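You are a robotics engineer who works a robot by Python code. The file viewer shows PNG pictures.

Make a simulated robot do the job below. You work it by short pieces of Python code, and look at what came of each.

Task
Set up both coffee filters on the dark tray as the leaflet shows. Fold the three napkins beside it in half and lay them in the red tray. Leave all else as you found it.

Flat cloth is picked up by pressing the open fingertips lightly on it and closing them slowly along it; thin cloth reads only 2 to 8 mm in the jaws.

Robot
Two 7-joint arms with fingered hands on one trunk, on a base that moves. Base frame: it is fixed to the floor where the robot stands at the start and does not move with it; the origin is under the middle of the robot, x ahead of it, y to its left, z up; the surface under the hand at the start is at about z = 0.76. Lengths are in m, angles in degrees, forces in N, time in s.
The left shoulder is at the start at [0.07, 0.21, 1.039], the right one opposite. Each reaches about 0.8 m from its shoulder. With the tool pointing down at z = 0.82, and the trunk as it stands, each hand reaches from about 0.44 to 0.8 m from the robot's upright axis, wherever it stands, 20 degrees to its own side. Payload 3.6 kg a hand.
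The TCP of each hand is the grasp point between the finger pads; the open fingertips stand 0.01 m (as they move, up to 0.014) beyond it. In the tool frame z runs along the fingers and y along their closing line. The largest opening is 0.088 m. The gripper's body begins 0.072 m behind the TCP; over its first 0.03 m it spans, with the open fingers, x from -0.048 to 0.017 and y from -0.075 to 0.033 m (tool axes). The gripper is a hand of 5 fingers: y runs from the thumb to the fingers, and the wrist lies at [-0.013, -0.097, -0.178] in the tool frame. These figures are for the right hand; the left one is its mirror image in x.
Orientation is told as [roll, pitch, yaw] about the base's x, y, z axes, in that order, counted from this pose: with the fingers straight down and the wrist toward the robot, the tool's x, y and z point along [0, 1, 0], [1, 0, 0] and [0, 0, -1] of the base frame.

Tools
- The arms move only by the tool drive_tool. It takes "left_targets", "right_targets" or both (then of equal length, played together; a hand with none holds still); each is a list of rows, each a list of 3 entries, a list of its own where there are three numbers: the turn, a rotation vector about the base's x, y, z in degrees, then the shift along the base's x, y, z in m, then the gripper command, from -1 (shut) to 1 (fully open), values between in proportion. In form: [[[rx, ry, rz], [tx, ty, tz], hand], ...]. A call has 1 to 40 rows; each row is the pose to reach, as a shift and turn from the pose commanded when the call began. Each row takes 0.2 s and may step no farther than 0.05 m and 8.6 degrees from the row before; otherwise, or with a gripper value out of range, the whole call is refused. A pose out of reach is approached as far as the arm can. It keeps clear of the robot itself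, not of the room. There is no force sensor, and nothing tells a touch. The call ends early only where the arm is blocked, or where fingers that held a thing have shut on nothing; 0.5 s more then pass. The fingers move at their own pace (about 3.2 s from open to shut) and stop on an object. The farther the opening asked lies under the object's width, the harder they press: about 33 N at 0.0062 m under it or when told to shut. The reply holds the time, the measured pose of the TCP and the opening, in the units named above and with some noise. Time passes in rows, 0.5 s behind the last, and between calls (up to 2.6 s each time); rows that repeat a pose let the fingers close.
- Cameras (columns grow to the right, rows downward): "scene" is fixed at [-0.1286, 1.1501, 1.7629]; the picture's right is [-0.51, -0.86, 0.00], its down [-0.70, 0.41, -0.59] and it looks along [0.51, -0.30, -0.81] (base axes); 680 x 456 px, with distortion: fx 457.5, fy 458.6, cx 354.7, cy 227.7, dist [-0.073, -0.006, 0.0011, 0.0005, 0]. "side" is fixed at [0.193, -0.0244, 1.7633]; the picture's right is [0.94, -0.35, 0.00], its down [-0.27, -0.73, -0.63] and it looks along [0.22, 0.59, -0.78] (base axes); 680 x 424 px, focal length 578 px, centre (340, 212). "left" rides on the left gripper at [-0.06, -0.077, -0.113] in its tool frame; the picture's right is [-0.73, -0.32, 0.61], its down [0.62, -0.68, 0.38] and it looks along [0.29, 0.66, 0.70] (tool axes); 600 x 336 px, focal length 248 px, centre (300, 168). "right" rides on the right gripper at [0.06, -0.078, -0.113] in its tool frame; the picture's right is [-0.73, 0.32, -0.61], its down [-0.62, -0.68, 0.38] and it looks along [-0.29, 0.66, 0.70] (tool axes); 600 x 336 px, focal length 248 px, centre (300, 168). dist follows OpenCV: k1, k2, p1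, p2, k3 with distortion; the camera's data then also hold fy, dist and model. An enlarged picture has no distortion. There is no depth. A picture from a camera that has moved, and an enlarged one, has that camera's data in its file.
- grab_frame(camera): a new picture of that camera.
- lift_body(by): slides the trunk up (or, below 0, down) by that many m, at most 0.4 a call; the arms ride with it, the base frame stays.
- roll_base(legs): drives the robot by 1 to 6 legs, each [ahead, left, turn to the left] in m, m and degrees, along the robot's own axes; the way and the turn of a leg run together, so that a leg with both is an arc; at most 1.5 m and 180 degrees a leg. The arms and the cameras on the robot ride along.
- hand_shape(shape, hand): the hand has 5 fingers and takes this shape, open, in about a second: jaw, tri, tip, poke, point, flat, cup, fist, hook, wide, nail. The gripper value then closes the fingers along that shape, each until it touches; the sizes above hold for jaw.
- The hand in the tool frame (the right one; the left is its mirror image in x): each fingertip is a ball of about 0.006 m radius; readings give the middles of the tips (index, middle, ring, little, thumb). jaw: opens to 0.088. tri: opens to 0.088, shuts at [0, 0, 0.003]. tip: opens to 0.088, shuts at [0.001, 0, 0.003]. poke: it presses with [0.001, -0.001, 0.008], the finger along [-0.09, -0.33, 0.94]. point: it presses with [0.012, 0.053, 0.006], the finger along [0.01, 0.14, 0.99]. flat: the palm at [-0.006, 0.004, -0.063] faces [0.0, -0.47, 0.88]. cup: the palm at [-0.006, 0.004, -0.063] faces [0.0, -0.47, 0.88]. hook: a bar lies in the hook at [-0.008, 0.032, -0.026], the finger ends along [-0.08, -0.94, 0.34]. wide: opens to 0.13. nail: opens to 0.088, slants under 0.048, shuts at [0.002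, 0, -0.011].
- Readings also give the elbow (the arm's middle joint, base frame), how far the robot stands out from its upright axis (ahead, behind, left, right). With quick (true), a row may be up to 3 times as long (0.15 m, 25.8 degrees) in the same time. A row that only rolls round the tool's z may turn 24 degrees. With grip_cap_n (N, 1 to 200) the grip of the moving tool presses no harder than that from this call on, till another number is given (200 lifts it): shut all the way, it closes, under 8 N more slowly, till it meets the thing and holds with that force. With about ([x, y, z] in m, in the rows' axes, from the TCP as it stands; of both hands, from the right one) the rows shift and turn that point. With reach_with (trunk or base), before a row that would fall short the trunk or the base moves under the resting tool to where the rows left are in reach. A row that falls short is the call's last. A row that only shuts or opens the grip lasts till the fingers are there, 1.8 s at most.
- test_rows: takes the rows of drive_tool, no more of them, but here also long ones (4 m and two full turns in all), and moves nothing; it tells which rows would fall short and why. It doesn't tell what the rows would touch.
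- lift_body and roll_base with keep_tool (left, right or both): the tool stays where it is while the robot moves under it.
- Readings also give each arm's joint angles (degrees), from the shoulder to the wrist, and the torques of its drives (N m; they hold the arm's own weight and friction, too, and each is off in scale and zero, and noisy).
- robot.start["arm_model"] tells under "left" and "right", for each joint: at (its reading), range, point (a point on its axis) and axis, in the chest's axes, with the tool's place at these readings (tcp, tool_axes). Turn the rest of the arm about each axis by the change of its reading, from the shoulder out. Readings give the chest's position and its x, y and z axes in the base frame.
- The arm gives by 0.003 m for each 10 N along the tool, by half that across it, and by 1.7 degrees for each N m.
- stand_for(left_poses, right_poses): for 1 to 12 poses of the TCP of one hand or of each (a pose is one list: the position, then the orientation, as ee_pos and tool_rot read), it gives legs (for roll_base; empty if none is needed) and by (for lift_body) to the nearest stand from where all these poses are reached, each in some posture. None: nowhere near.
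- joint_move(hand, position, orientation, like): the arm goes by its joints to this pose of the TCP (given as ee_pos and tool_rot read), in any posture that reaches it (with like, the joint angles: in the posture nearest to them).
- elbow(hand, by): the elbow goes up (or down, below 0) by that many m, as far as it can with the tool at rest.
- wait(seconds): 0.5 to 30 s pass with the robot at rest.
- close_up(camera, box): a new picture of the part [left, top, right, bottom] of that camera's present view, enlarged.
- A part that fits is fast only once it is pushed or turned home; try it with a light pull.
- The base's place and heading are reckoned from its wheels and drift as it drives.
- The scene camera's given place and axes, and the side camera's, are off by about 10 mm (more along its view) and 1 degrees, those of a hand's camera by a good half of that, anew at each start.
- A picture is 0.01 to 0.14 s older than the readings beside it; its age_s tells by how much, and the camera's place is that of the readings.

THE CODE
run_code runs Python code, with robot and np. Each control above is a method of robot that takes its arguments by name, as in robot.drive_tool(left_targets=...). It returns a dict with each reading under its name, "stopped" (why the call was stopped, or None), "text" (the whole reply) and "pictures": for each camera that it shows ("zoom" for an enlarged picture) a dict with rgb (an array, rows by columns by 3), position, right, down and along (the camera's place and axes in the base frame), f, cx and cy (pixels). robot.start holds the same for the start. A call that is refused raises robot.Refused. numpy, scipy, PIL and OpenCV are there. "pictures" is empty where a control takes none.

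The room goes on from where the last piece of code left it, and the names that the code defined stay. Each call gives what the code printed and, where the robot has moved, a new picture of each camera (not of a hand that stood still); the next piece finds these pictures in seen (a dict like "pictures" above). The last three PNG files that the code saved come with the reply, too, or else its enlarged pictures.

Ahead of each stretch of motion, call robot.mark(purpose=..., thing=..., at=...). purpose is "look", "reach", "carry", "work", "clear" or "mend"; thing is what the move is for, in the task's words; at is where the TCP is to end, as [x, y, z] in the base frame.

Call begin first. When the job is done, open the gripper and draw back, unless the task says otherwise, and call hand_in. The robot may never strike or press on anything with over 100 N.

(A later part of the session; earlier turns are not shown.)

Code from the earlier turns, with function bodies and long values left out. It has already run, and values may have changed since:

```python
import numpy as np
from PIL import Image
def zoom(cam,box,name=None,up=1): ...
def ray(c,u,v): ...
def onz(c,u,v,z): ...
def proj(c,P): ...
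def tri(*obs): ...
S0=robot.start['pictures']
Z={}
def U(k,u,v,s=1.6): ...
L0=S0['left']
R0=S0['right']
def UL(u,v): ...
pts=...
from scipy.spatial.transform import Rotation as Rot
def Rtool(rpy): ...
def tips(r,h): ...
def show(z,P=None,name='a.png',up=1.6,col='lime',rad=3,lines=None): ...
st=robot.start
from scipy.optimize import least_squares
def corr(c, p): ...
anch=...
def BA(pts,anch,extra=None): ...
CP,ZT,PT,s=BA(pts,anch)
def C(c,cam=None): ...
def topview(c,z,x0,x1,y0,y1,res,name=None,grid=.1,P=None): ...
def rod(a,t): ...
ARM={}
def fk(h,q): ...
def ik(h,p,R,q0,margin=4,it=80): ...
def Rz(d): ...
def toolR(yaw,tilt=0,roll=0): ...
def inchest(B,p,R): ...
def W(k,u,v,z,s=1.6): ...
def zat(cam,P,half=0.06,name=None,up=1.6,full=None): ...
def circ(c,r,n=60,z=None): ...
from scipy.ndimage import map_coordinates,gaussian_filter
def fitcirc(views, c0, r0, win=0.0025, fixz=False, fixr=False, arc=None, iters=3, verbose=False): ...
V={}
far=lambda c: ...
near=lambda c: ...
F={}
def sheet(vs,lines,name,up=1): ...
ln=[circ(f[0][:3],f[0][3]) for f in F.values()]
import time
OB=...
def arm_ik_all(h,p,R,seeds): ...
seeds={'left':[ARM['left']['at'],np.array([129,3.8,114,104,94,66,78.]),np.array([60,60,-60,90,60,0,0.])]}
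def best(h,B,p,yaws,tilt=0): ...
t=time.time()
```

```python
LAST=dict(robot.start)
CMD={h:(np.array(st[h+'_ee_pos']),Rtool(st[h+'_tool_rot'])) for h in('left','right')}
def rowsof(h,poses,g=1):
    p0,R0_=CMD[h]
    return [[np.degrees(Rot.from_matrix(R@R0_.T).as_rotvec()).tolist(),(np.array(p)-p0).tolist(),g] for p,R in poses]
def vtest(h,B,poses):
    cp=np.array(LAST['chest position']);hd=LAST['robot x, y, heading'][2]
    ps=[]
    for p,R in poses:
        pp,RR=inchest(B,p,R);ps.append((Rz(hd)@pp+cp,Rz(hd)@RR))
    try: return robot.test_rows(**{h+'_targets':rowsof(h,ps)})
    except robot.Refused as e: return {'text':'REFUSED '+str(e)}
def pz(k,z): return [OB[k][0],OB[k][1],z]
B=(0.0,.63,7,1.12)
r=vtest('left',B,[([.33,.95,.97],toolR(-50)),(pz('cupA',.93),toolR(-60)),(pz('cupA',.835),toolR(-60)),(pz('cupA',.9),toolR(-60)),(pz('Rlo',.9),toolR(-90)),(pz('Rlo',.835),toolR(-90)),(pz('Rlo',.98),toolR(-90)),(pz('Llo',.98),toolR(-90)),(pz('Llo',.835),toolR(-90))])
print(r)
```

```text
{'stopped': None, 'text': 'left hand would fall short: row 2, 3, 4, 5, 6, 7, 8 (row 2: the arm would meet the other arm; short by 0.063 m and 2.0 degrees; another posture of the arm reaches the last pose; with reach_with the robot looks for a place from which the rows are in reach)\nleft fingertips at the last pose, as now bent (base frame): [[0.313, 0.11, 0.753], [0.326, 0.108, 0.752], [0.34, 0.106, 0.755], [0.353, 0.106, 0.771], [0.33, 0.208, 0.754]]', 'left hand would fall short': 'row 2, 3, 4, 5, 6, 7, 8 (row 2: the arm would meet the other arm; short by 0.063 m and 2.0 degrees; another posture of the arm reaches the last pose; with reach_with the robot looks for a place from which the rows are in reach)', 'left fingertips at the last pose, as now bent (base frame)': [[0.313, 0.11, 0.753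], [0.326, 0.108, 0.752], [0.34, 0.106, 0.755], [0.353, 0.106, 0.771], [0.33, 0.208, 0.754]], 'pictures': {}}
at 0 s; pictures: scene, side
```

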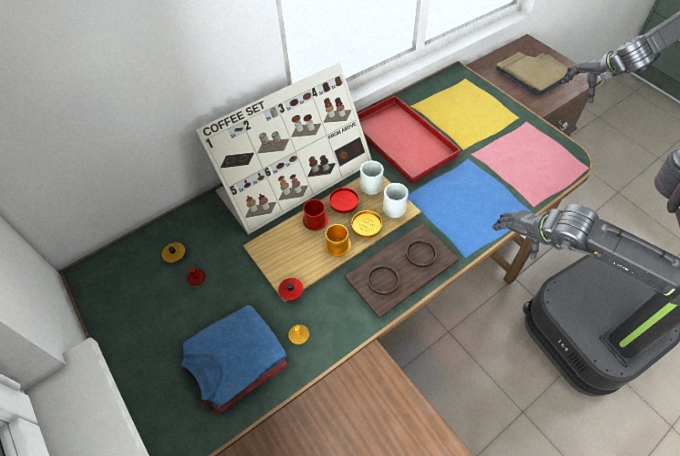

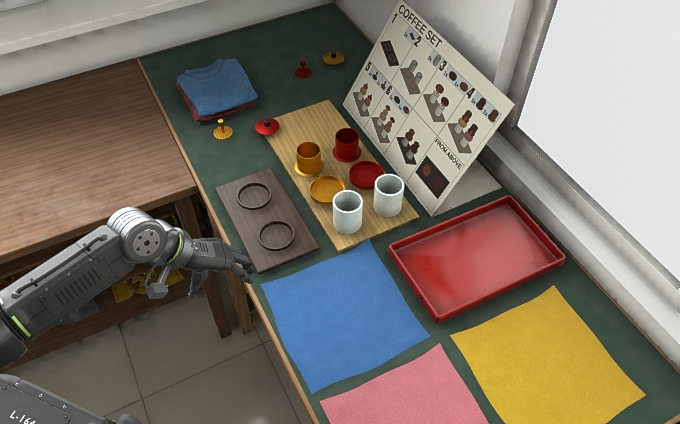

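```python
def vtest(B,left=None,right=None,park=True):
    cp=np.array(LAST['chest position']);hd=LAST['robot x, y, heading'][2]
    def cv(poses):
        ps=[]
        for p,R in poses:
            pp,RR=inchest(B,p,R);ps.append((Rz(hd)@pp+cp,Rz(hd)@RR))
        return ps
    kw={}
    if left: kw['left_targets']=rowsof('left',cv(left))
    if right: kw['right_targets']=rowsof('right',cv(right))
    elif park: kw['right_targets']=rowsof('right',[(cp+[.40,-.38,-.08],toolR(20))]*len(left))
    try: r=robot.test_rows(**kw)
    except robot.Refused as e: return 'REFUSED '+str(e)
    return ' | '.join(l for l in r['text'].split('\n') if 'fingertips' not in l)
def pp_(k,ring,yp,yq,zc,zl):
    return [(pz(k,zc),toolR(yp)),(OB[k],toolR(yp)),(pz(k,zc),toolR(yp)),(pz(ring,zc),toolR(yq)),(pz(ring,zl),toolR(yq)),(pz(ring,zc),toolR(yq))]
for B in[(0,.28,7,1.04),(-.03,.32,15,1.04),(0,.3,20,1.1)]:
  print(B)
  for yw in(-38,0,30,52):
    print(yw,'A',vtest(B,pp_('cupA','Llo',yw,yw,.9,.835)+pp_('cupB','Rlo',yw,yw,.93,.835)))
    print(yw,'B',vtest(B,pp_('gs','Llo',yw,yw,.9,.86)+pp_('rs','Rlo',yw,yw,.9,.86)))
    print(yw,'C',vtest(B,pp_('gch','Llo',yw,yw,.95,.9)+pp_('rch','Rlo',yw,yw,.95,.9)))
```

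```text
(0, 0.28, 7, 1.04)
-38 A every row is in reach
-38 B every row is in reach
-38 C left hand would fall short: row 4, 5, 6, 7, 8, 9 (row 4: joint 3, 6 at its end (1 is at the shoulder); short by 0.074 m and 0.0 degrees; another posture of the arm reaches the last pose; with reach_with the robot looks for a place from which the rows are in reach)
0 A every row is in reach
0 B every row is in reach
0 C every row is in reach
30 A left hand would fall short: row 10, 11, 12 (row 10: joint 3, 6 at its end (1 is at the shoulder); short by 0.07 m and 0.0 degrees; another posture of the arm reaches the last pose; with reach_with the robot looks for a place from which the rows are in reach)
30 B every row is in reach
30 C every row is in reach
52 A every row is in reach
52 B left hand would fall short: row 4, 5, 6, 7, 10, 11, 12 (row 4: joint 3, 6 at its end (1 is at the shoulder); short by 0.103 m and 0.0 degrees; another posture of the arm reaches the last pose; with reach_with the robot looks for a place from which the rows are in reach)
52 C every row is in reach
(-0.03, 0.32, 15, 1.04)
-38 A every row is in reach
-38 B every row is in reach
-38 C left hand would fall short: row 7, 8, 9 (row 7: joint 6 at its end (1 is at the shoulder); short by 0.059 m and 0.0 degrees; another posture of the arm reaches the last pose; with reach_with the robot looks for a place from which the rows are in reach)
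0 A every row is in reach
0 B every row is in reach
0 C every row is in reach
30 A every row is in reach
30 B every row is in reach
30 C every row is in reach
52 A left hand would fall short: row 1, 7, 8, 9 (row 1: joint 6 at its end (1 is at the shoulder); short by 0.209 m and 15.0 degrees; another posture of the arm reaches the last pose; with reach_with the robot looks for a place from which the rows are in reach)
52 B every row is in reach
52 C left hand would fall short: row 8, 9 (row 8: joint 1, 2 at its end (1 is at the shoulder); short by 0.088 m and 0.0 degrees; another posture of the arm reaches the last pose; with reach_with the robot looks for a place from which the rows are in reach)
(0, 0.3, 20, 1.1)
-38 A every row is in reach
-38 B left hand would fall short: row 8, 9 (row 8: the arm is stretched; short by 0.061 m and 0.0 degrees; another posture of the arm reaches the last pose; with reach_with the robot looks for a place from which the rows are in reach)
-38 C left hand would fall short: row 7, 8, 9 (row 7: joint 6 at its end (1 is at the shoulder); short by 0.056 m and 0.0 degrees; another posture of the arm reaches the last pose; with reach_with the robot looks for a place from which the rows are in reach)
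0 A every row is in reach
0 B every row is in reach
0 C every row is in reach
30 A every row is in reach
30 B every row is in reach
30 C every row is in reach
52 A every row is in reach
52 B every row is in reach
52 C every row is in reach
at 0 s; pictures: scene, side
```

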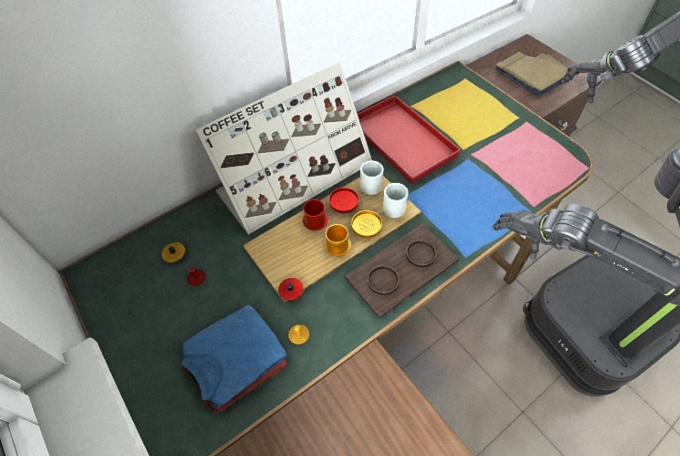

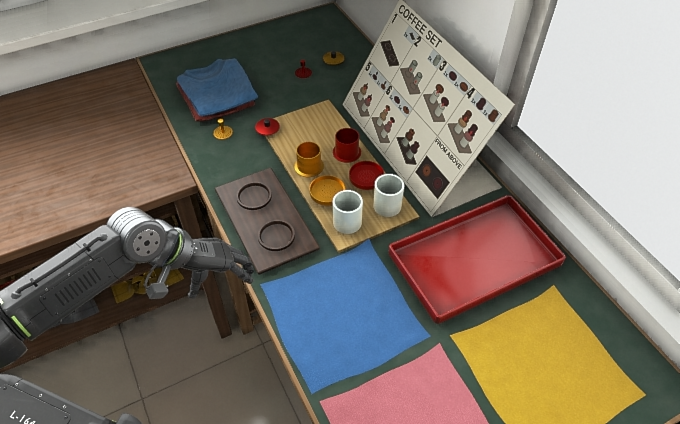

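```python
def vt(seq):
    cp=np.array(LAST['chest position']);hd=LAST['robot x, y, heading'][2]
    ps=[]
    for B,p,R in seq:
        pp,RR=inchest(B,p,R);ps.append((Rz(hd)@pp+cp,Rz(hd)@RR))
    kw={'left_targets':rowsof('left',ps),'right_targets':rowsof('right',[(cp+[.36,-.36,-.08],toolR(20))]*len(ps))}
    try: r=robot.test_rows(**kw)
    except robot.Refused as e: return 'REFUSED '+str(e)
    return ' | '.join(l.split('; with reach')[0] for l in r['text'].split('\n') if 'fingertips' not in l)
wb=lambda B,ps:[(B,p,R) for p,R in ps]
for B1 in[(0,.32,20,1.12),(0,.34,20,1.16),(0.,.3,10,1.12)]:
    print(B1,vt(wb(B1,pp_('cupA','Llo',20,20,.9,.835)+pp_('cupB','Rlo',20,20,.93,.835)+pp_('gs','Llo',35,35,.9,.86))))
    print(B1,vt(wb(B1,pp_('rs','Rlo',35,35,.9,.86)+pp_('gch','Llo',20,20,.95,.9)+pp_('rch','Rlo',20,20,.95,.9)+pp_('gpr','Llo',30,20,.97,.9))))
B1=(0,.32,20,1.12)
for B2 in[(0.03,.64,0,1.12),(0.04,.64,7,1.12),(0.04,.64,20,1.12)]:
  for yq in(-90,-60,0,45):
    s0=wb(B1,[(pz('Llo',.97),toolR(20))])
    print(B2,yq,'rpr',vt(s0+wb(B2,pp_('rpr','Rlo',30,yq,.97,.9))))
    print(B2,yq,'glid',vt(s0+wb(B2,pp_('glid','Llo',35,yq,.95,.925))))
```

```text
(0, 0.32, 20, 1.12) every row is in reach
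(0, 0.32, 20, 1.12) every row is in reach
(0, 0.34, 20, 1.16) every row is in reach
(0, 0.34, 20, 1.16) every row is in reach
(0.0, 0.3, 10, 1.12) every row is in reach
(0.0, 0.3, 10, 1.12) every row is in reach
(0.03, 0.64, 0, 1.12) -90 rpr left hand would fall short: row 5, 6, 7 (row 5: joint 4 at its end (1 is at the shoulder); short by 0.101 m and 21.0 degrees; the last pose is in reach with the trunk moved by -0.05 m
(0.03, 0.64, 0, 1.12) -90 glid left hand would fall short: row 5, 6, 7 (row 5: joint 4 at its end (1 is at the shoulder); short by 0.026 m and 5.0 degrees; the last pose is in reach with the trunk moved by -0.1 m
(0.03, 0.64, 0, 1.12) -60 rpr left hand would fall short: row 5, 6, 7 (row 5: joint 4 at its end (1 is at the shoulder); short by 0.2 m and 32.0 degrees; the last pose is in reach with the trunk moved by 0.2 m
(0.03, 0.64, 0, 1.12) -60 glid left hand would fall short: row 5, 6, 7 (row 5: joint 4 at its end (1 is at the shoulder); short by 0.102 m and 18.0 degrees; the last pose is in reach with the trunk moved by -0.2 m
(0.03, 0.64, 0, 1.12) 0 rpr left hand would fall short: row 5, 6, 7 (row 5: joint 4, 6 at its end (1 is at the shoulder); short by 0.267 m and 15.0 degrees; the last pose is in reach with the trunk moved by -0.15 m
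(0.03, 0.64, 0, 1.12) 0 glid left hand would fall short: row 5, 6, 7 (row 5: joint 4 at its end (1 is at the shoulder); short by 0.178 m and 12.0 degrees; the last pose is in reach with the trunk moved by -0.25 m
(0.03, 0.64, 0, 1.12) 45 rpr left hand would fall short: row 5, 6, 7 (row 5: joint 6 at its end (1 is at the shoulder); short by 0.393 m and 11.0 degrees; another posture of the arm reaches the last pose
(0.03, 0.64, 0, 1.12) 45 glid left hand would fall short: row 5, 6, 7 (row 5: joint 3, 6 at its end (1 is at the shoulder); short by 0.268 m and 6.0 degrees; the last pose is in reach with the trunk moved by 0.25 m
(0.04, 0.64, 7, 1.12) -90 rpr every row is in reach
(0.04, 0.64, 7, 1.12) -90 glid every row is in reach
(0.04, 0.64, 7, 1.12) -60 rpr left hand would fall short: row 5, 6, 7 (row 5: joint 4 at its end (1 is at the shoulder); short by 0.175 m and 29.0 degrees; the last pose is in reach with the trunk moved by -0.1 m
(0.04, 0.64, 7, 1.12) -60 glid left hand would fall short: row 5, 6, 7 (row 5: joint 4 at its end (1 is at the shoulder); short by 0.086 m and 15.0 degrees; the last pose is in reach with the trunk moved by -0.15 m
(0.04, 0.64, 7, 1.12) 0 rpr left hand would fall short: row 5, 6, 7 (row 5: joint 4, 6 at its end (1 is at the shoulder); short by 0.238 m and 13.0 degrees; the last pose is in reach with the trunk moved by -0.15 m
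(0.04, 0.64, 7, 1.12) 0 glid left hand would fall short: row 5, 6, 7 (row 5: joint 4 at its end (1 is at the shoulder); short by 0.164 m and 11.0 degrees; the last pose is in reach with the trunk moved by -0.2 m
(0.04, 0.64, 7, 1.12) 45 rpr left hand would fall short: row 5, 6, 7 (row 5: joint 4, 6 at its end (1 is at the shoulder); short by 0.219 m and 6.0 degrees; another posture of the arm reaches the last pose
(0.04, 0.64, 7, 1.12) 45 glid left hand would fall short: row 5, 6, 7 (row 5: joint 4, 6 at its end (1 is at the shoulder); short by 0.159 m and 3.0 degrees; the last pose is in reach with the trunk moved by 0.25 m
(0.04, 0.64, 20, 1.12) -90 rpr every row is in reach
(0.04, 0.64, 20, 1.12) -90 glid left hand would fall short: row 2, 3, 4 (row 2: the arm is stretched; short by 0.019 m and 1.0 degrees; the last pose is in reach with the trunk moved by 0.05 m
(0.04, 0.64, 20, 1.12) -60 rpr every row is in reach
(0.04, 0.64, 20, 1.12) -60 glid left hand would fall short: row 2, 3, 4, 5, 6, 7 (row 2: the arm is stretched; short by 0.019 m and 1.0 degrees; the last pose is in reach with the trunk moved by -0.05 m
(0.04, 0.64, 20, 1.12) 0 rpr left hand would fall short: row 5, 6, 7 (row 5: joint 4 at its end (1 is at the shoulder); short by 0.117 m and 6.0 degrees; the last pose is in reach with the trunk moved by -0.05 m
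(0.04, 0.64, 20, 1.12) 0 glid left hand would fall short: row 2, 3, 4, 5, 6, 7 (row 2: the arm is stretched; short by 0.019 m and 1.0 degrees; the last pose is in reach with the trunk moved by 0.2 m
(0.04, 0.64, 20, 1.12) 45 rpr every row is in reach
(0.04, 0.64, 20, 1.12) 45 glid left hand would fall short: row 2, 3, 4, 5, 6, 7 (row 2: the arm is stretched; short by 0.019 m and 1.0 degrees; the last pose is in reach with the trunk moved by -0.15 m
at 0 s; pictures: scene, side
```

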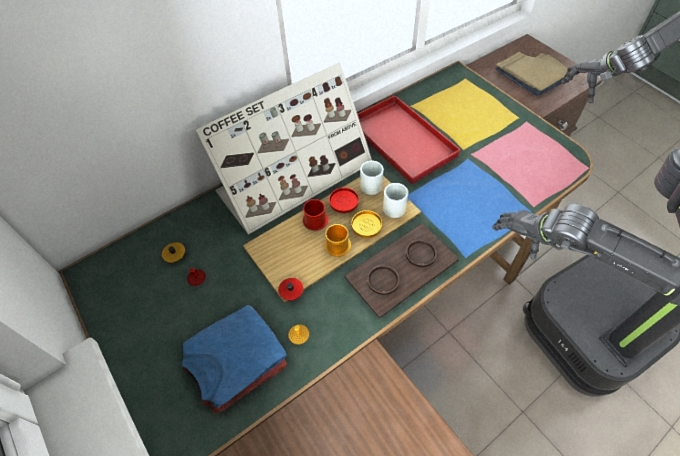

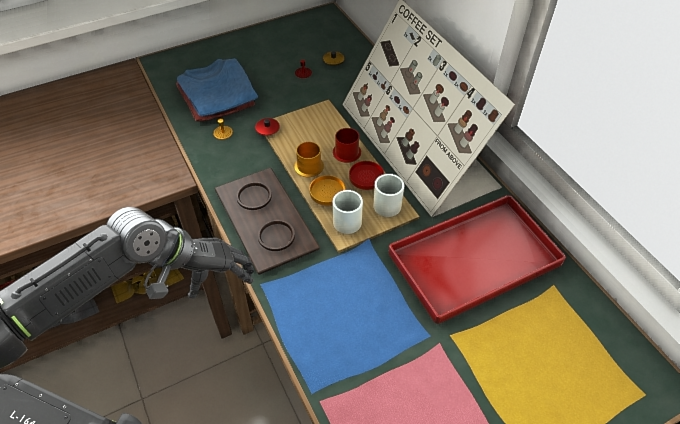

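```python
HANDS=('left','right');GR={'left':1.,'right':1.};LOG=[]
def meas(h,r=None):
    r=r or LAST;return np.array(r[h+'_ee_pos']),Rtool(r[h+'_tool_rot'])
def upd(r,sync=False):
    global LAST
    LAST=dict(LAST);LAST.update({k:v for k,v in r.items()});LOG.append(r)
    if sync:
        for h in HANDS: CMD[h]=meas(h)
    return r
def brief(r=None,hs=HANDS):
    r=r or LAST
    print('t',r.get('t'),'stopped',r.get('stopped'),'base',LAST['robot x, y, heading'],'chest',LAST['chest position'])
    for h in hs: print(' ',h,LAST[h+'_ee_pos'],LAST[h+'_tool_rot'],'w',LAST[h+'_gripper_width'],'cmd',CMD[h][0],'q',LAST[h+'_joint angles'],'elb',LAST[h+'_elbow'])
def drive_to(x,y,hd,**kw):
    bx,by,bh=LAST['robot x, y, heading'];th=hd-bh
    d=Rz(-(bh+th/2))@[x-bx,y-by,0]/np.sinc(np.radians(th/2)/np.pi)
    return upd(robot.roll_base(legs=[[float(d[0]),float(d[1]),float(th)]],**kw),True)
robot.mark(purpose='reach',thing='cup of the coffee filter',at=[.4692,.6864,.835])
r=upd(robot.lift_body(by=0.08),True);brief()
r=drive_to(0,.32,20);print(r['text'])
```

```text
t 1.5 stopped None base [-0.0016, -0.0008, -0.1] chest [0.0012, 0.002, 1.1192]
  left [0.1827, 0.5478, 0.9715] [-0.1, 0.1, 0.0] w 0.0876 cmd [0.1827 0.5478 0.9715] q [84.6, 145.6, -83.6, 119.9, 113.3, -57.8, -30.5] elb [-0.165, 0.407, 1.145]
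  right [0.4675, 0.0767, 1.0156] [0.0, 0.2, 0.0] w 0.0878 cmd [0.4675 0.0767 1.0156] q [129.0, 3.8, -114.2, 104.6, -94.2, 66.1, -78.7] elb [0.317, -0.204, 1.304]
t: 3.9
left_ee_pos: [-0.0119, 0.8958, 0.9735]
left_tool_rot: [0.0, 0.2, 19.9]
left_gripper_width: 0.0876
left_shape: jaw
left_fingertips: [[-0.0052, 0.0493, 0.0021], [0.009, 0.0499, 0.0024], [0.0235, 0.0502, 0.0], [0.0359, 0.0479, -0.0161], [-0.0004, -0.0498, 0.0003]]
left_joint angles: [84.5, 145.7, -83.4, 120.1, 113.3, -57.9, -30.4]
left_joint torques: [-3.64, 1.19, 5.48, -0.14, 0.27, 0.43, -0.05]
left_elbow: [-0.292, 0.647, 1.145]
right_ee_pos: [0.4166, 0.5503, 1.0165]
right_tool_rot: [0.2, 0.1, 19.9]
right_gripper_width: 0.0878
right_shape: jaw
right_fingertips: [[0.0056, 0.0479, 0.0024], [-0.0092, 0.0495, 0.0032], [-0.0234, 0.0506, -0.0001], [-0.036, 0.048, -0.0161], [0.0001, -0.0498, 0.001]]
right_joint angles: [129.1, 4.0, -114.2, 104.7, -94.2, 66.1, -78.7]
right_joint torques: [12.82, 0.92, 6.56, -3.26, -0.28, -0.09, 0.0]
right_elbow: [0.37, 0.236, 1.304]
trunk travel left (down, up): [-0.655, 0.285]
robot x, y, heading: [0.0061, 0.3221, 19.9]
stands out: [0.53, 0.27, 0.61, 0.28]
chest position: [0.0035, 0.3214, 1.1191]
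chest axes: [[0.9401, 0.3409, -0.0009], [-0.3409, 0.9401, -0.0001], [0.0008, 0.0004, 1.0]]
at 4 s; pictures: scene, right, left, side
```

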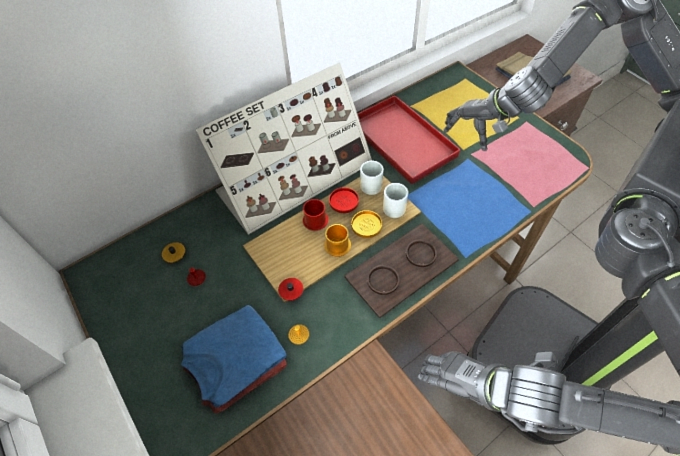

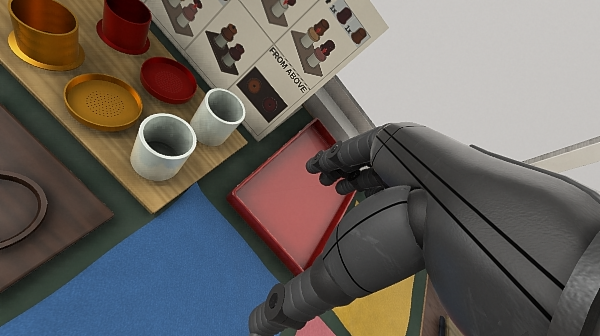

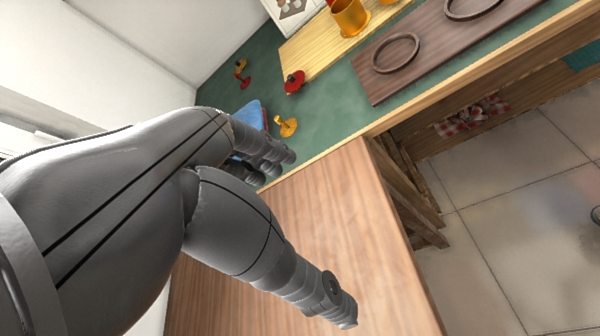

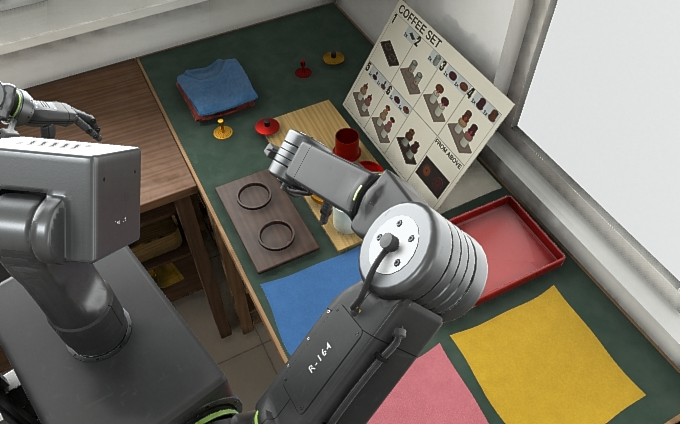

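```python
from scipy.spatial.transform import Slerp
HV=[]  # hand-camera views for calibration
def keepviews(stand):
    for h in HANDS:
        if h in seen:
            c=dict(seen[h]);c['cam']=h;c['stand']=stand;c['tool']=meas(h);HV.append(c)
keepviews(1)
def interp(p0,R0,g0,wps,v=.035,w=7.):
    # wps: list of (p,R,g[,v]); straight pieces, corners rounded by the arm's lag
    out=[]
    for wp in wps:
        p,R,g=np.array(wp[0],float),wp[1],wp[2];vv=wp[3] if len(wp)>3 else v
        if R is None: R=R0
        if g is None: g=g0
        rv=Rot.from_matrix(R@R0.T).as_rotvec()
        n=int(max(1,np.ceil(np.linalg.norm(p-p0)/vv-1e-6),np.ceil(np.degrees(np.linalg.norm(rv))/w-1e-6)))
        for i in range(1,n+1):
            s=i/n;out.append((p0+(p-p0)*s,Rot.from_rotvec(rv*s).as_matrix()@R0,g0+(g-g0)*s))
        p0,R0,g0=p,R,g
    return out
def mkrows(h,poses):
    p0,R0=CMD[h]
    return [[np.degrees(Rot.from_matrix(R@R0.T).as_rotvec()).tolist(),(np.array(p)-p0).tolist(),float(np.clip(g,-1,1))] for p,R,g in poses]
def play(ps,test=False,**kw):
    n=max(len(v) for v in ps.values())
    ps={h:v+[v[-1]]*(n-len(v)) for h,v in ps.items()}
    if n<=40:
        t=robot.test_rows(**{h+'_targets':mkrows(h,v) for h,v in ps.items()})['text']
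        ok='every row is in reach' in t and 'fall short' not in t
        if test or not ok:
            print(n,'rows:',' | '.join(l for l in t.split('\n') if 'fingertips' not in l))
            if test: return ok
            raise RuntimeError('not in reach')
    elif test: print('too long',n);return
    for i in range(0,n,40):
        r=robot.drive_tool(**{h+'_targets':mkrows(h,v[i:i+40]) for h,v in ps.items()},**kw);upd(r)
        for h,v in ps.items():
            e=v[i:i+40][-1];GR[h]=e[2]
            CMD[h]=(np.array(e[0]),e[1]) if not r['stopped'] else meas(h)
        if r['stopped']: print('STOPPED',r['stopped'],r['text']);raise RuntimeError('stopped')
    return r
def go(left=None,right=None,v=.04,w=7.5,test=False,**kw):
    ps={h:interp(*CMD[h],GR[h],wps,v,w) for h,wps in(('left',left),('right',right)) if wps}
    return play(ps,test,**kw)
def gv(width): return 2*width/.088-1
robot.mark(purpose='reach',thing='cup of the coffee filter',at=[.4692,.6864,.833])
r=upd(robot.hand_shape(shape='tri',hand='left'));print(r['left_fingertips'])
PARK=np.array([.43,.10,1.0])
go(left=[([.2,.8,.965],toolR(20),1),([.4692,.6864,.905],toolR(20),1)],right=[(PARK,toolR(30),1,.045)])
brief()
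```

```text
[[-0.0073, 0.0485, 0.0016], [0.0068, 0.0506, 0.0029], [0.0214, -0.0058, -0.0412], [0.0311, -0.0072, -0.047], [-0.0004, -0.0498, 0.0003]]
14 rows: right hand would fall short: row 6, 7, 8, 9, 10, 11, 12, 13, 14 (row 6: joint 4 at its end (1 is at the shoulder); short by 0.008 m and 0.0 degrees; another posture of the arm reaches the last pose; with reach_with the robot looks for a place from which the rows are in reach)
Traceback (most recent call last):
  File "code19", line 49, in <module>
    go(left=[([.2,.8,.965],toolR(20),1),([.4692,.6864,.905],toolR(20),1)],right=[(PARK,toolR(30),1,.045)])
    ~~^^^^^^^^^^^^^^^^^^^^^^^^^^^^^^^^^^^^^^^^^^^^^^^^^^^^^^^^^^^^^^^^^^^^^^^^^^^^^^^^^^^^^^^^^^^^^^^^^^^^
  File "code19", line 44, in go
    return play(ps,test,**kw)
  File "code19", line 33, in play
    raise RuntimeError('not in reach')
RuntimeError: not in reach
at 5 s; pictures: scene, side
```

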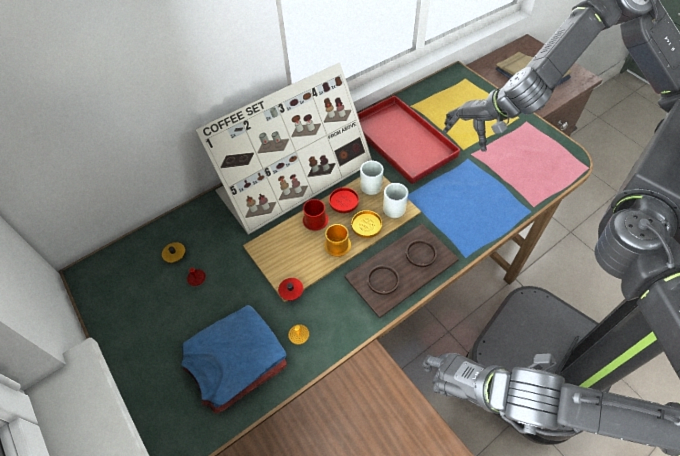

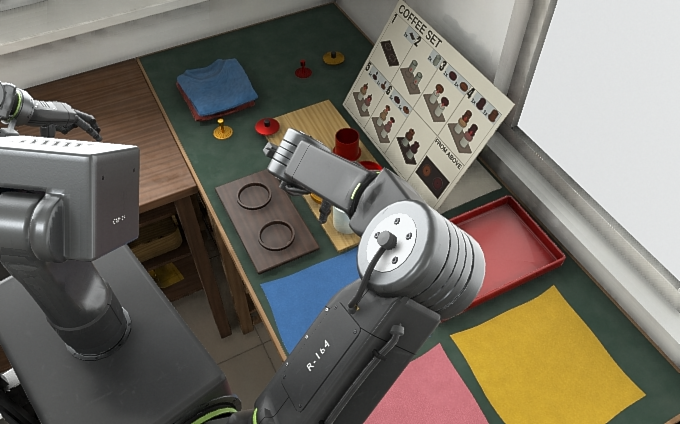

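```python
PARK=np.array([.58,.17,.98])
go(left=[([.2,.8,.965],toolR(20),1),([.4692,.6864,.905],toolR(20),1)],right=[([.54,.40,1.0],toolR(25),1,.048),(PARK,toolR(30),1,.04)])
brief()
```

```text
t 9.1 stopped None base [0.006, 0.3221, 19.9] chest [0.0054, 0.3212, 1.1187]
  left [0.4684, 0.6874, 0.9037] [-0.1, 0.0, 20.0] w 0.0863 cmd [0.4692 0.6864 0.905 ] q [77.9, 50.7, -81.4, 109.0, 50.2, -72.5, 62.2] elb [0.122, 0.821, 1.078]
  right [0.5792, 0.1704, 0.9797] [-0.2, -0.1, 30.0] w 0.0878 cmd [0.58 0.17 0.98] q [126.9, 80.6, -122.6, 117.0, -100.9, 57.6, -150.3] elb [0.307, -0.11, 1.151]
at 9 s; pictures: scene, right, left, side
```

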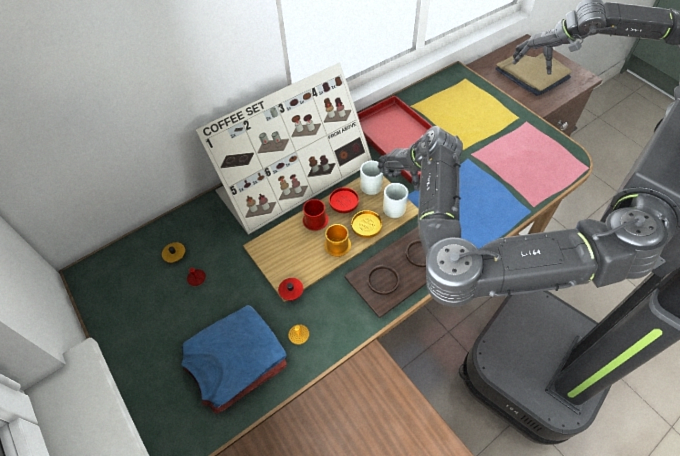

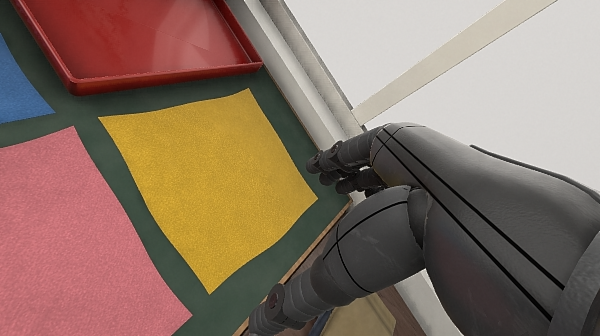

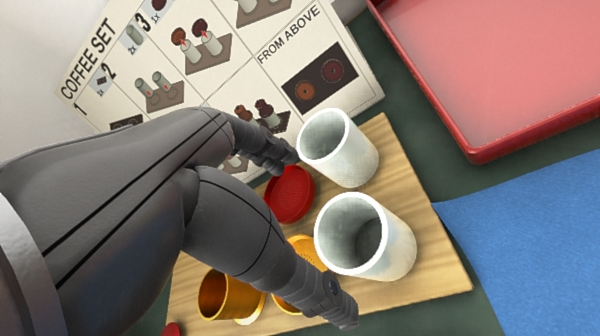

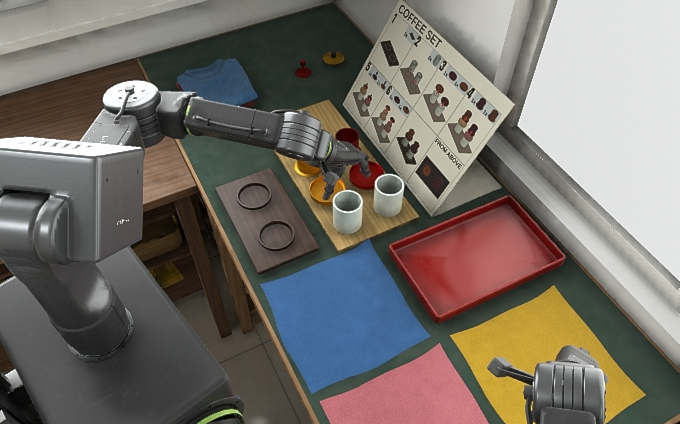

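```python
keepviews(1)
tl=tips(LAST,'left');print(tl)
za=C(zat('scene',meas('left')[0],.08));show(za,tl,'a.png')
zb=C(zat('side',meas('left')[0],.08));show(zb,tl,'b.png')
zh=zoom('left',[220,90,440,336]);zh['cam']='left'
show(C(zh),tl,'c.png',2,lines=[circ(F[k][0][:3],F[k][0][3]) for k in('cupA','cupAi','cupB','cupBi','rs','gs')])
print(zh['position'],zh['rgb'].shape,zh['f'])
```

```text
[[0.5165 0.6971 0.9021]
 [0.5136 0.7111 0.9008]
 [0.4554 0.7052 0.9495]
 [0.4508 0.7141 0.9551]
 [0.4217 0.67   0.9034]]
[0.4155 0.6046 1.0168] (336, 600, 3) 339.2
at 9 s; pictures: a.png, b.png, c.png
```

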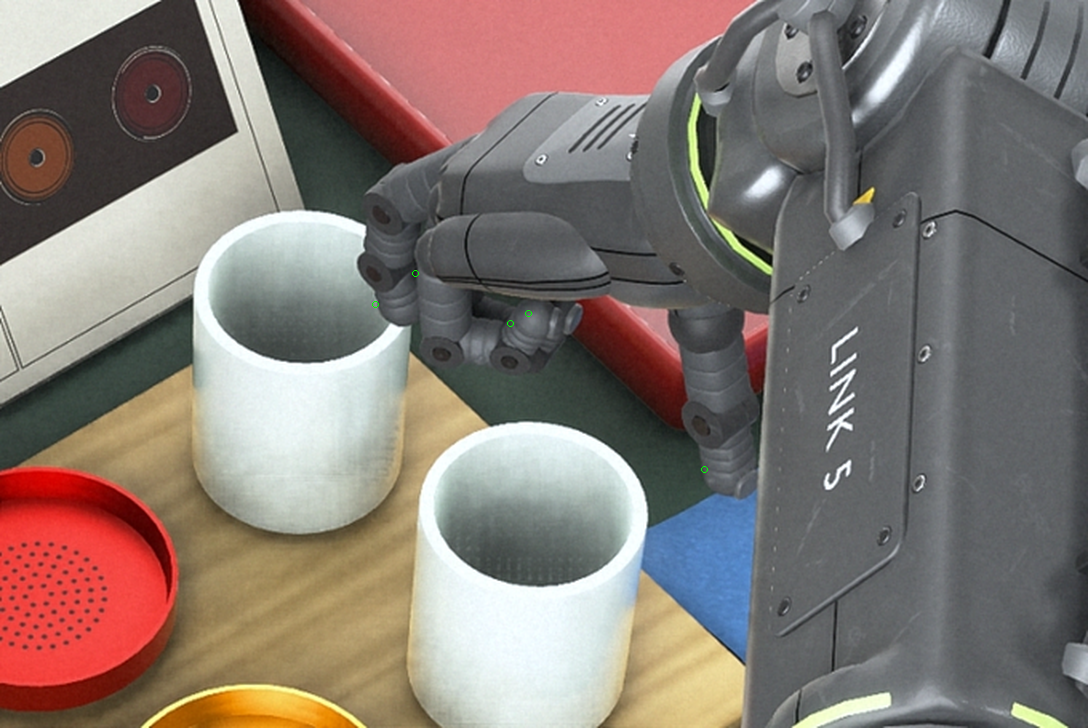

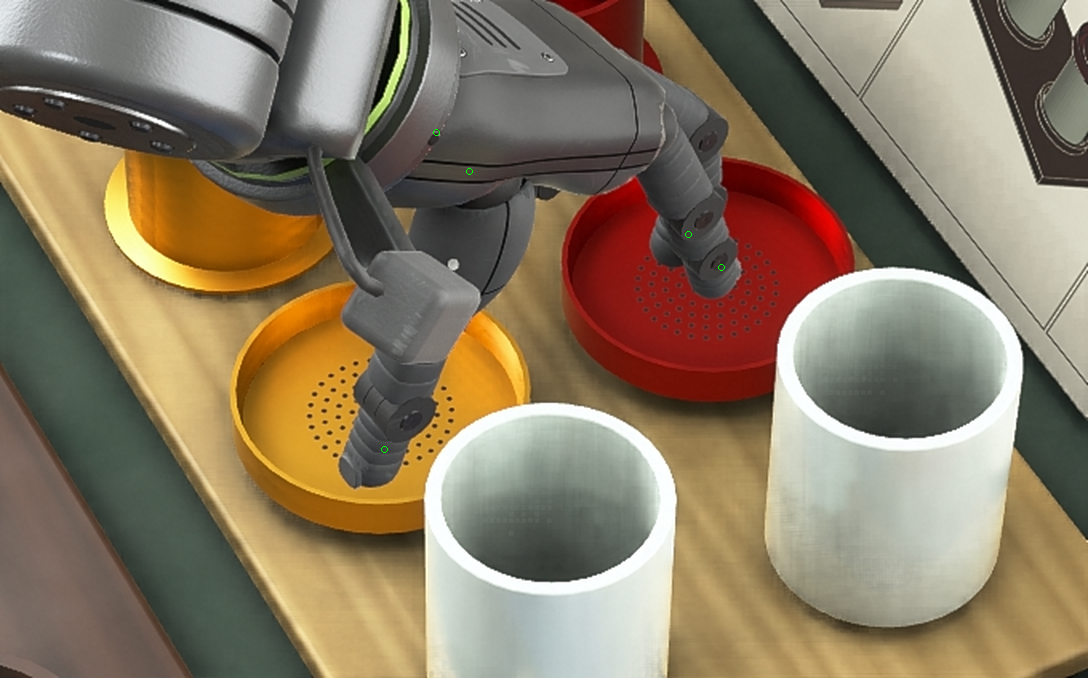

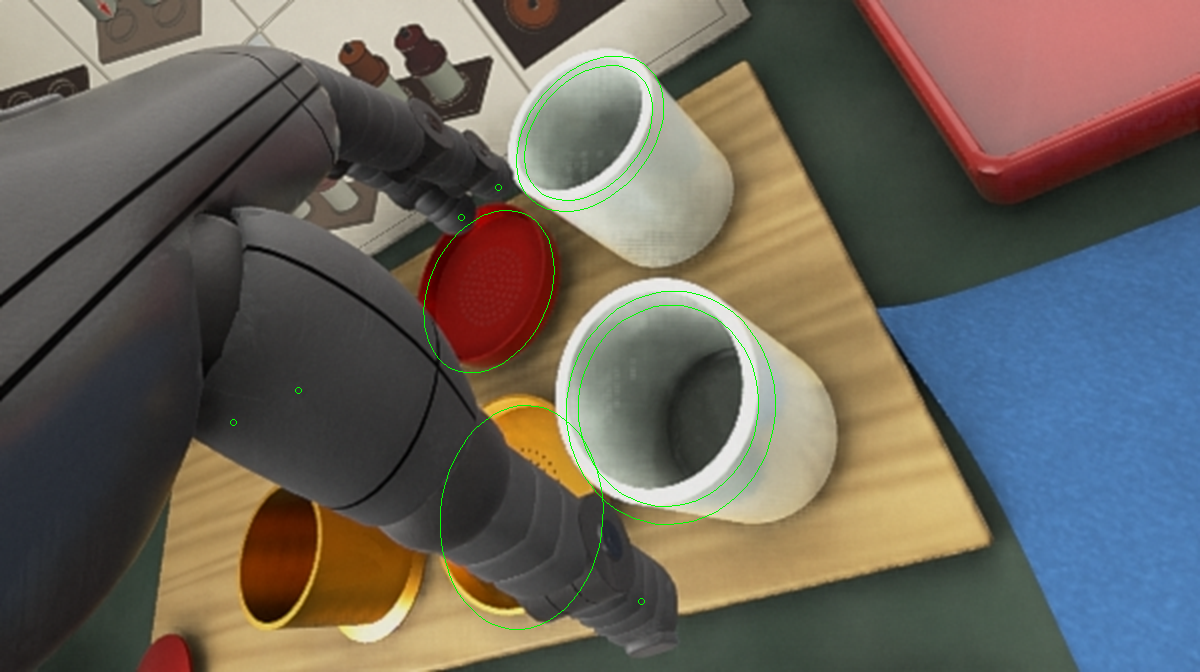

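```python
TS={0:np.zeros(4),1:np.array([-.004,-.005,0,0.])};PIV=np.array([.4,.75,0])
def d2w(p,T): return (np.array(p)-PIV)@Rz(T[3]).T+PIV+T[:3]
def w2d(p,T): return (np.array(p)-PIV-T[:3])@Rz(T[3])+PIV
def HC(c,T=None,m=None):
    T=TS[c['stand']] if T is None else T
    d=corr(c,CP[c['cam']] if m is None else m);d['position']=d2w(d['position'],T)
    for k in('right','down','along'): d[k]=Rz(T[3])@d[k]
    return d
def edges(c,cen,r,win,n=72,sel=None,minstep=12):
    im=gaussian_filter(c['rgb'].astype(float),(.7,.7,0));out=[]
    ss=np.linspace(-win,win,41)
    tv=np.arctan2(c['position'][1]-cen[1],c['position'][0]-cen[0])
    for a in np.linspace(0,2*np.pi,n,endpoint=False):
        if sel is not None and not sel(np.cos(a-tv)): continue
        q=proj(c,np.stack([cen[0]+(r+ss)*np.cos(a),cen[1]+(r+ss)*np.sin(a),np.full(41,cen[2])],1))
        if q.min()<1 or q[:,0].max()>im.shape[1]-2 or q[:,1].max()>im.shape[0]-2: continue
        pr=np.stack([map_coordinates(im[...,k],[q[:,1],q[:,0]],order=1) for k in range(3)],1)
        g=np.linalg.norm(pr[4:]-pr[:-4],axis=1);j=g.argmax()
        if 0<j<len(g)-1 and g[j]>minstep*min(1,win/.002)*.5: out.append(q[j+2])
    return np.array(out).reshape(-1,2)
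def rays(c,q):
    d=np.array(c['right'])*((q[:,:1]-c['cx'])/c['f'])+np.array(c['down'])*((q[:,1:]-c['cy'])/c['f'])+np.array(c['along'])
    return d
def circres(c,q,cen,r):
    d=rays(c,q);P=c['position']+d*((cen[2]-c['position'][2])/d[:,2])[:,None]
    return np.hypot(P[:,0]-cen[0],P[:,1]-cen[1])-r
zh['stand']=1
EO=[]   # (view,pixels,centre,r)
PO=[]   # (view,u,v,world point,sigma px)
FO=[]   # fixed view,u,v,D point,stand
TO=[]   # hand view,u,v,D point
def h2(u,s): return (u+.5)/s-.5
FO+=[(za,h2(731,1.6),h2(477,1.6),tl[4],1),(za,h2(403,1.6),h2(304,1.6),tl[1],1),(zb,h2(375,1.6),h2(465,1.6),tl[4],1),(zb,h2(716,1.6),h2(277,1.6),tl[0],1)]
for (c,u,v),p,_ in anch: FO.append((C(c),u,v,p,0))
L0['stand']=0;R0['stand']=0
for k,o in pts.items():
    for c,u,v in o:
        if c['cam'] in HANDS: PO.append((c,u,v,PT[k],.8))
# rough start for this view
PO1=[(zh,h2(657,2),h2(392,2),F['cupA'][0][:3],2),(zh,h2(582,2),h2(128,2),F['cupB'][0][:3],2),(zh,h2(991,2),h2(544,2),PT['bd_mm'],1.5),(zh,h2(879,2),h2(308,2),PT['b_pp'],1.5)]
PO+=PO1
def calib(verbose=True):
    sts=sorted(k for k in TS if k!=0)
    x0=np.concatenate([CP['left'],CP['right'],TS[0]]+[TS[k] for k in sts])
    def un(x): return {'left':x[:6],'right':x[6:12]},{k:x[12+4*i:16+4*i] for i,k in enumerate([0]+sts)}
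    def res(x):
        m,T=un(x);r=[]
        for h in HANDS: r+=list(m[h][:3]/np.radians(.45))+list(m[h][3:]/np.array([.004,.004,.007]))
        r+=list(T[0]/[.002,.002,.003,.15])
        for k in sts: r+=list((T[k]-T[0])/[.02,.02,.0007,1.5])
        for c,q,cen,rr in EO:
            r+=list(circres(HC(c,T[c['stand']],m[c['cam']]),q,cen,rr)/.0003/np.sqrt(max(1,len(q)/6)))
        for c,u,v,p,s in PO: r+=list((proj(HC(c,T[c['stand']],m[c['cam']]),p)[0]-[u,v])/s)
        for c,u,v,p,k in FO:
            r+=list((proj(c,d2w(p,T[k]))[0]-[u,v])/c['f']*np.linalg.norm(p-c['position'])/.0012)
        for c,u,v,p,s in TO: r+=list((proj(corr(c,m[c['cam']]),p)[0]-[u,v])/c['f']*np.linalg.norm(p-c['position'])/s)
        return np.array(r)
    s=least_squares(res,x0,loss='soft_l1',x_scale=np.concatenate([[.01]*3+[.003]*3]*2+[[.003]*3+[.3]]*(len(sts)+1)))
    m,T=un(s.x);CP.update(m);TS.update(T)
    if verbose:
        print('cost',s.cost,len(s.fun))
        for h in HANDS: print(h,np.degrees(m[h][:3]),m[h][3:])
        print(TS)
calib()
for it in range(2):
    EO[:]=[]
    for k,sel in(('cupA',far),('cupAi',near),('cupB',far),('cupBi',near)):
        f=F[k][0];EO.append((zh,edges(HC(zh),f[:3],f[3],.002,sel=sel),f[:3],f[3]))
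    calib()
show(HC(zh),d2w(tl,TS[1]),'c.png',2,lines=[circ(F[k][0][:3],F[k][0][3]) for k in('cupA','cupAi','cupB','cupBi','rs','gs','gch')])
hv=HV[0];print(hv['cam'])
show(HC(hv),None,'b.png',2,lines=[circ(F[k][0][:3],F[k][0][3]) for k in F])
show(HC(HV[1]),None,'a.png',2,lines=[circ(F[k][0][:3],F[k][0][3]) for k in F])
```

```text
cost 14.568897928544308 64
left [-0.1742 -0.1665  0.0132] [-0.0048 -0.003   0.0029]
right [0.1833 0.2772 0.3056] [ 0.0018 -0.0062  0.0002]
{0: array([-0.0002, -0.0002,  0.0003, -0.0118]), 1: array([-0.0038, -0.0041,  0.0007, -0.2427])}
cost 63.041888192642915 183
left [ 0.9704 -0.2784 -0.5062] [-0.004   0.0031  0.0036]
right [0.2032 0.3107 0.2905] [ 0.0022 -0.0064  0.0003]
{0: array([-0.0004,  0.0002, -0.0002, -0.0309]), 1: array([-0.0036, -0.0045,  0.0017, -0.3385])}
cost 78.58844617895589 205
left [ 1.0795 -0.4702 -0.5059] [-0.0031  0.0037  0.0035]
right [0.2016 0.3085 0.2955] [ 0.0021 -0.0064  0.0003]
{0: array([-0.0004,  0.0001, -0.0003, -0.0244]), 1: array([-0.0038, -0.0044,  0.0017, -0.2331])}
left
at 9 s; pictures: c.png, b.png, a.png
```

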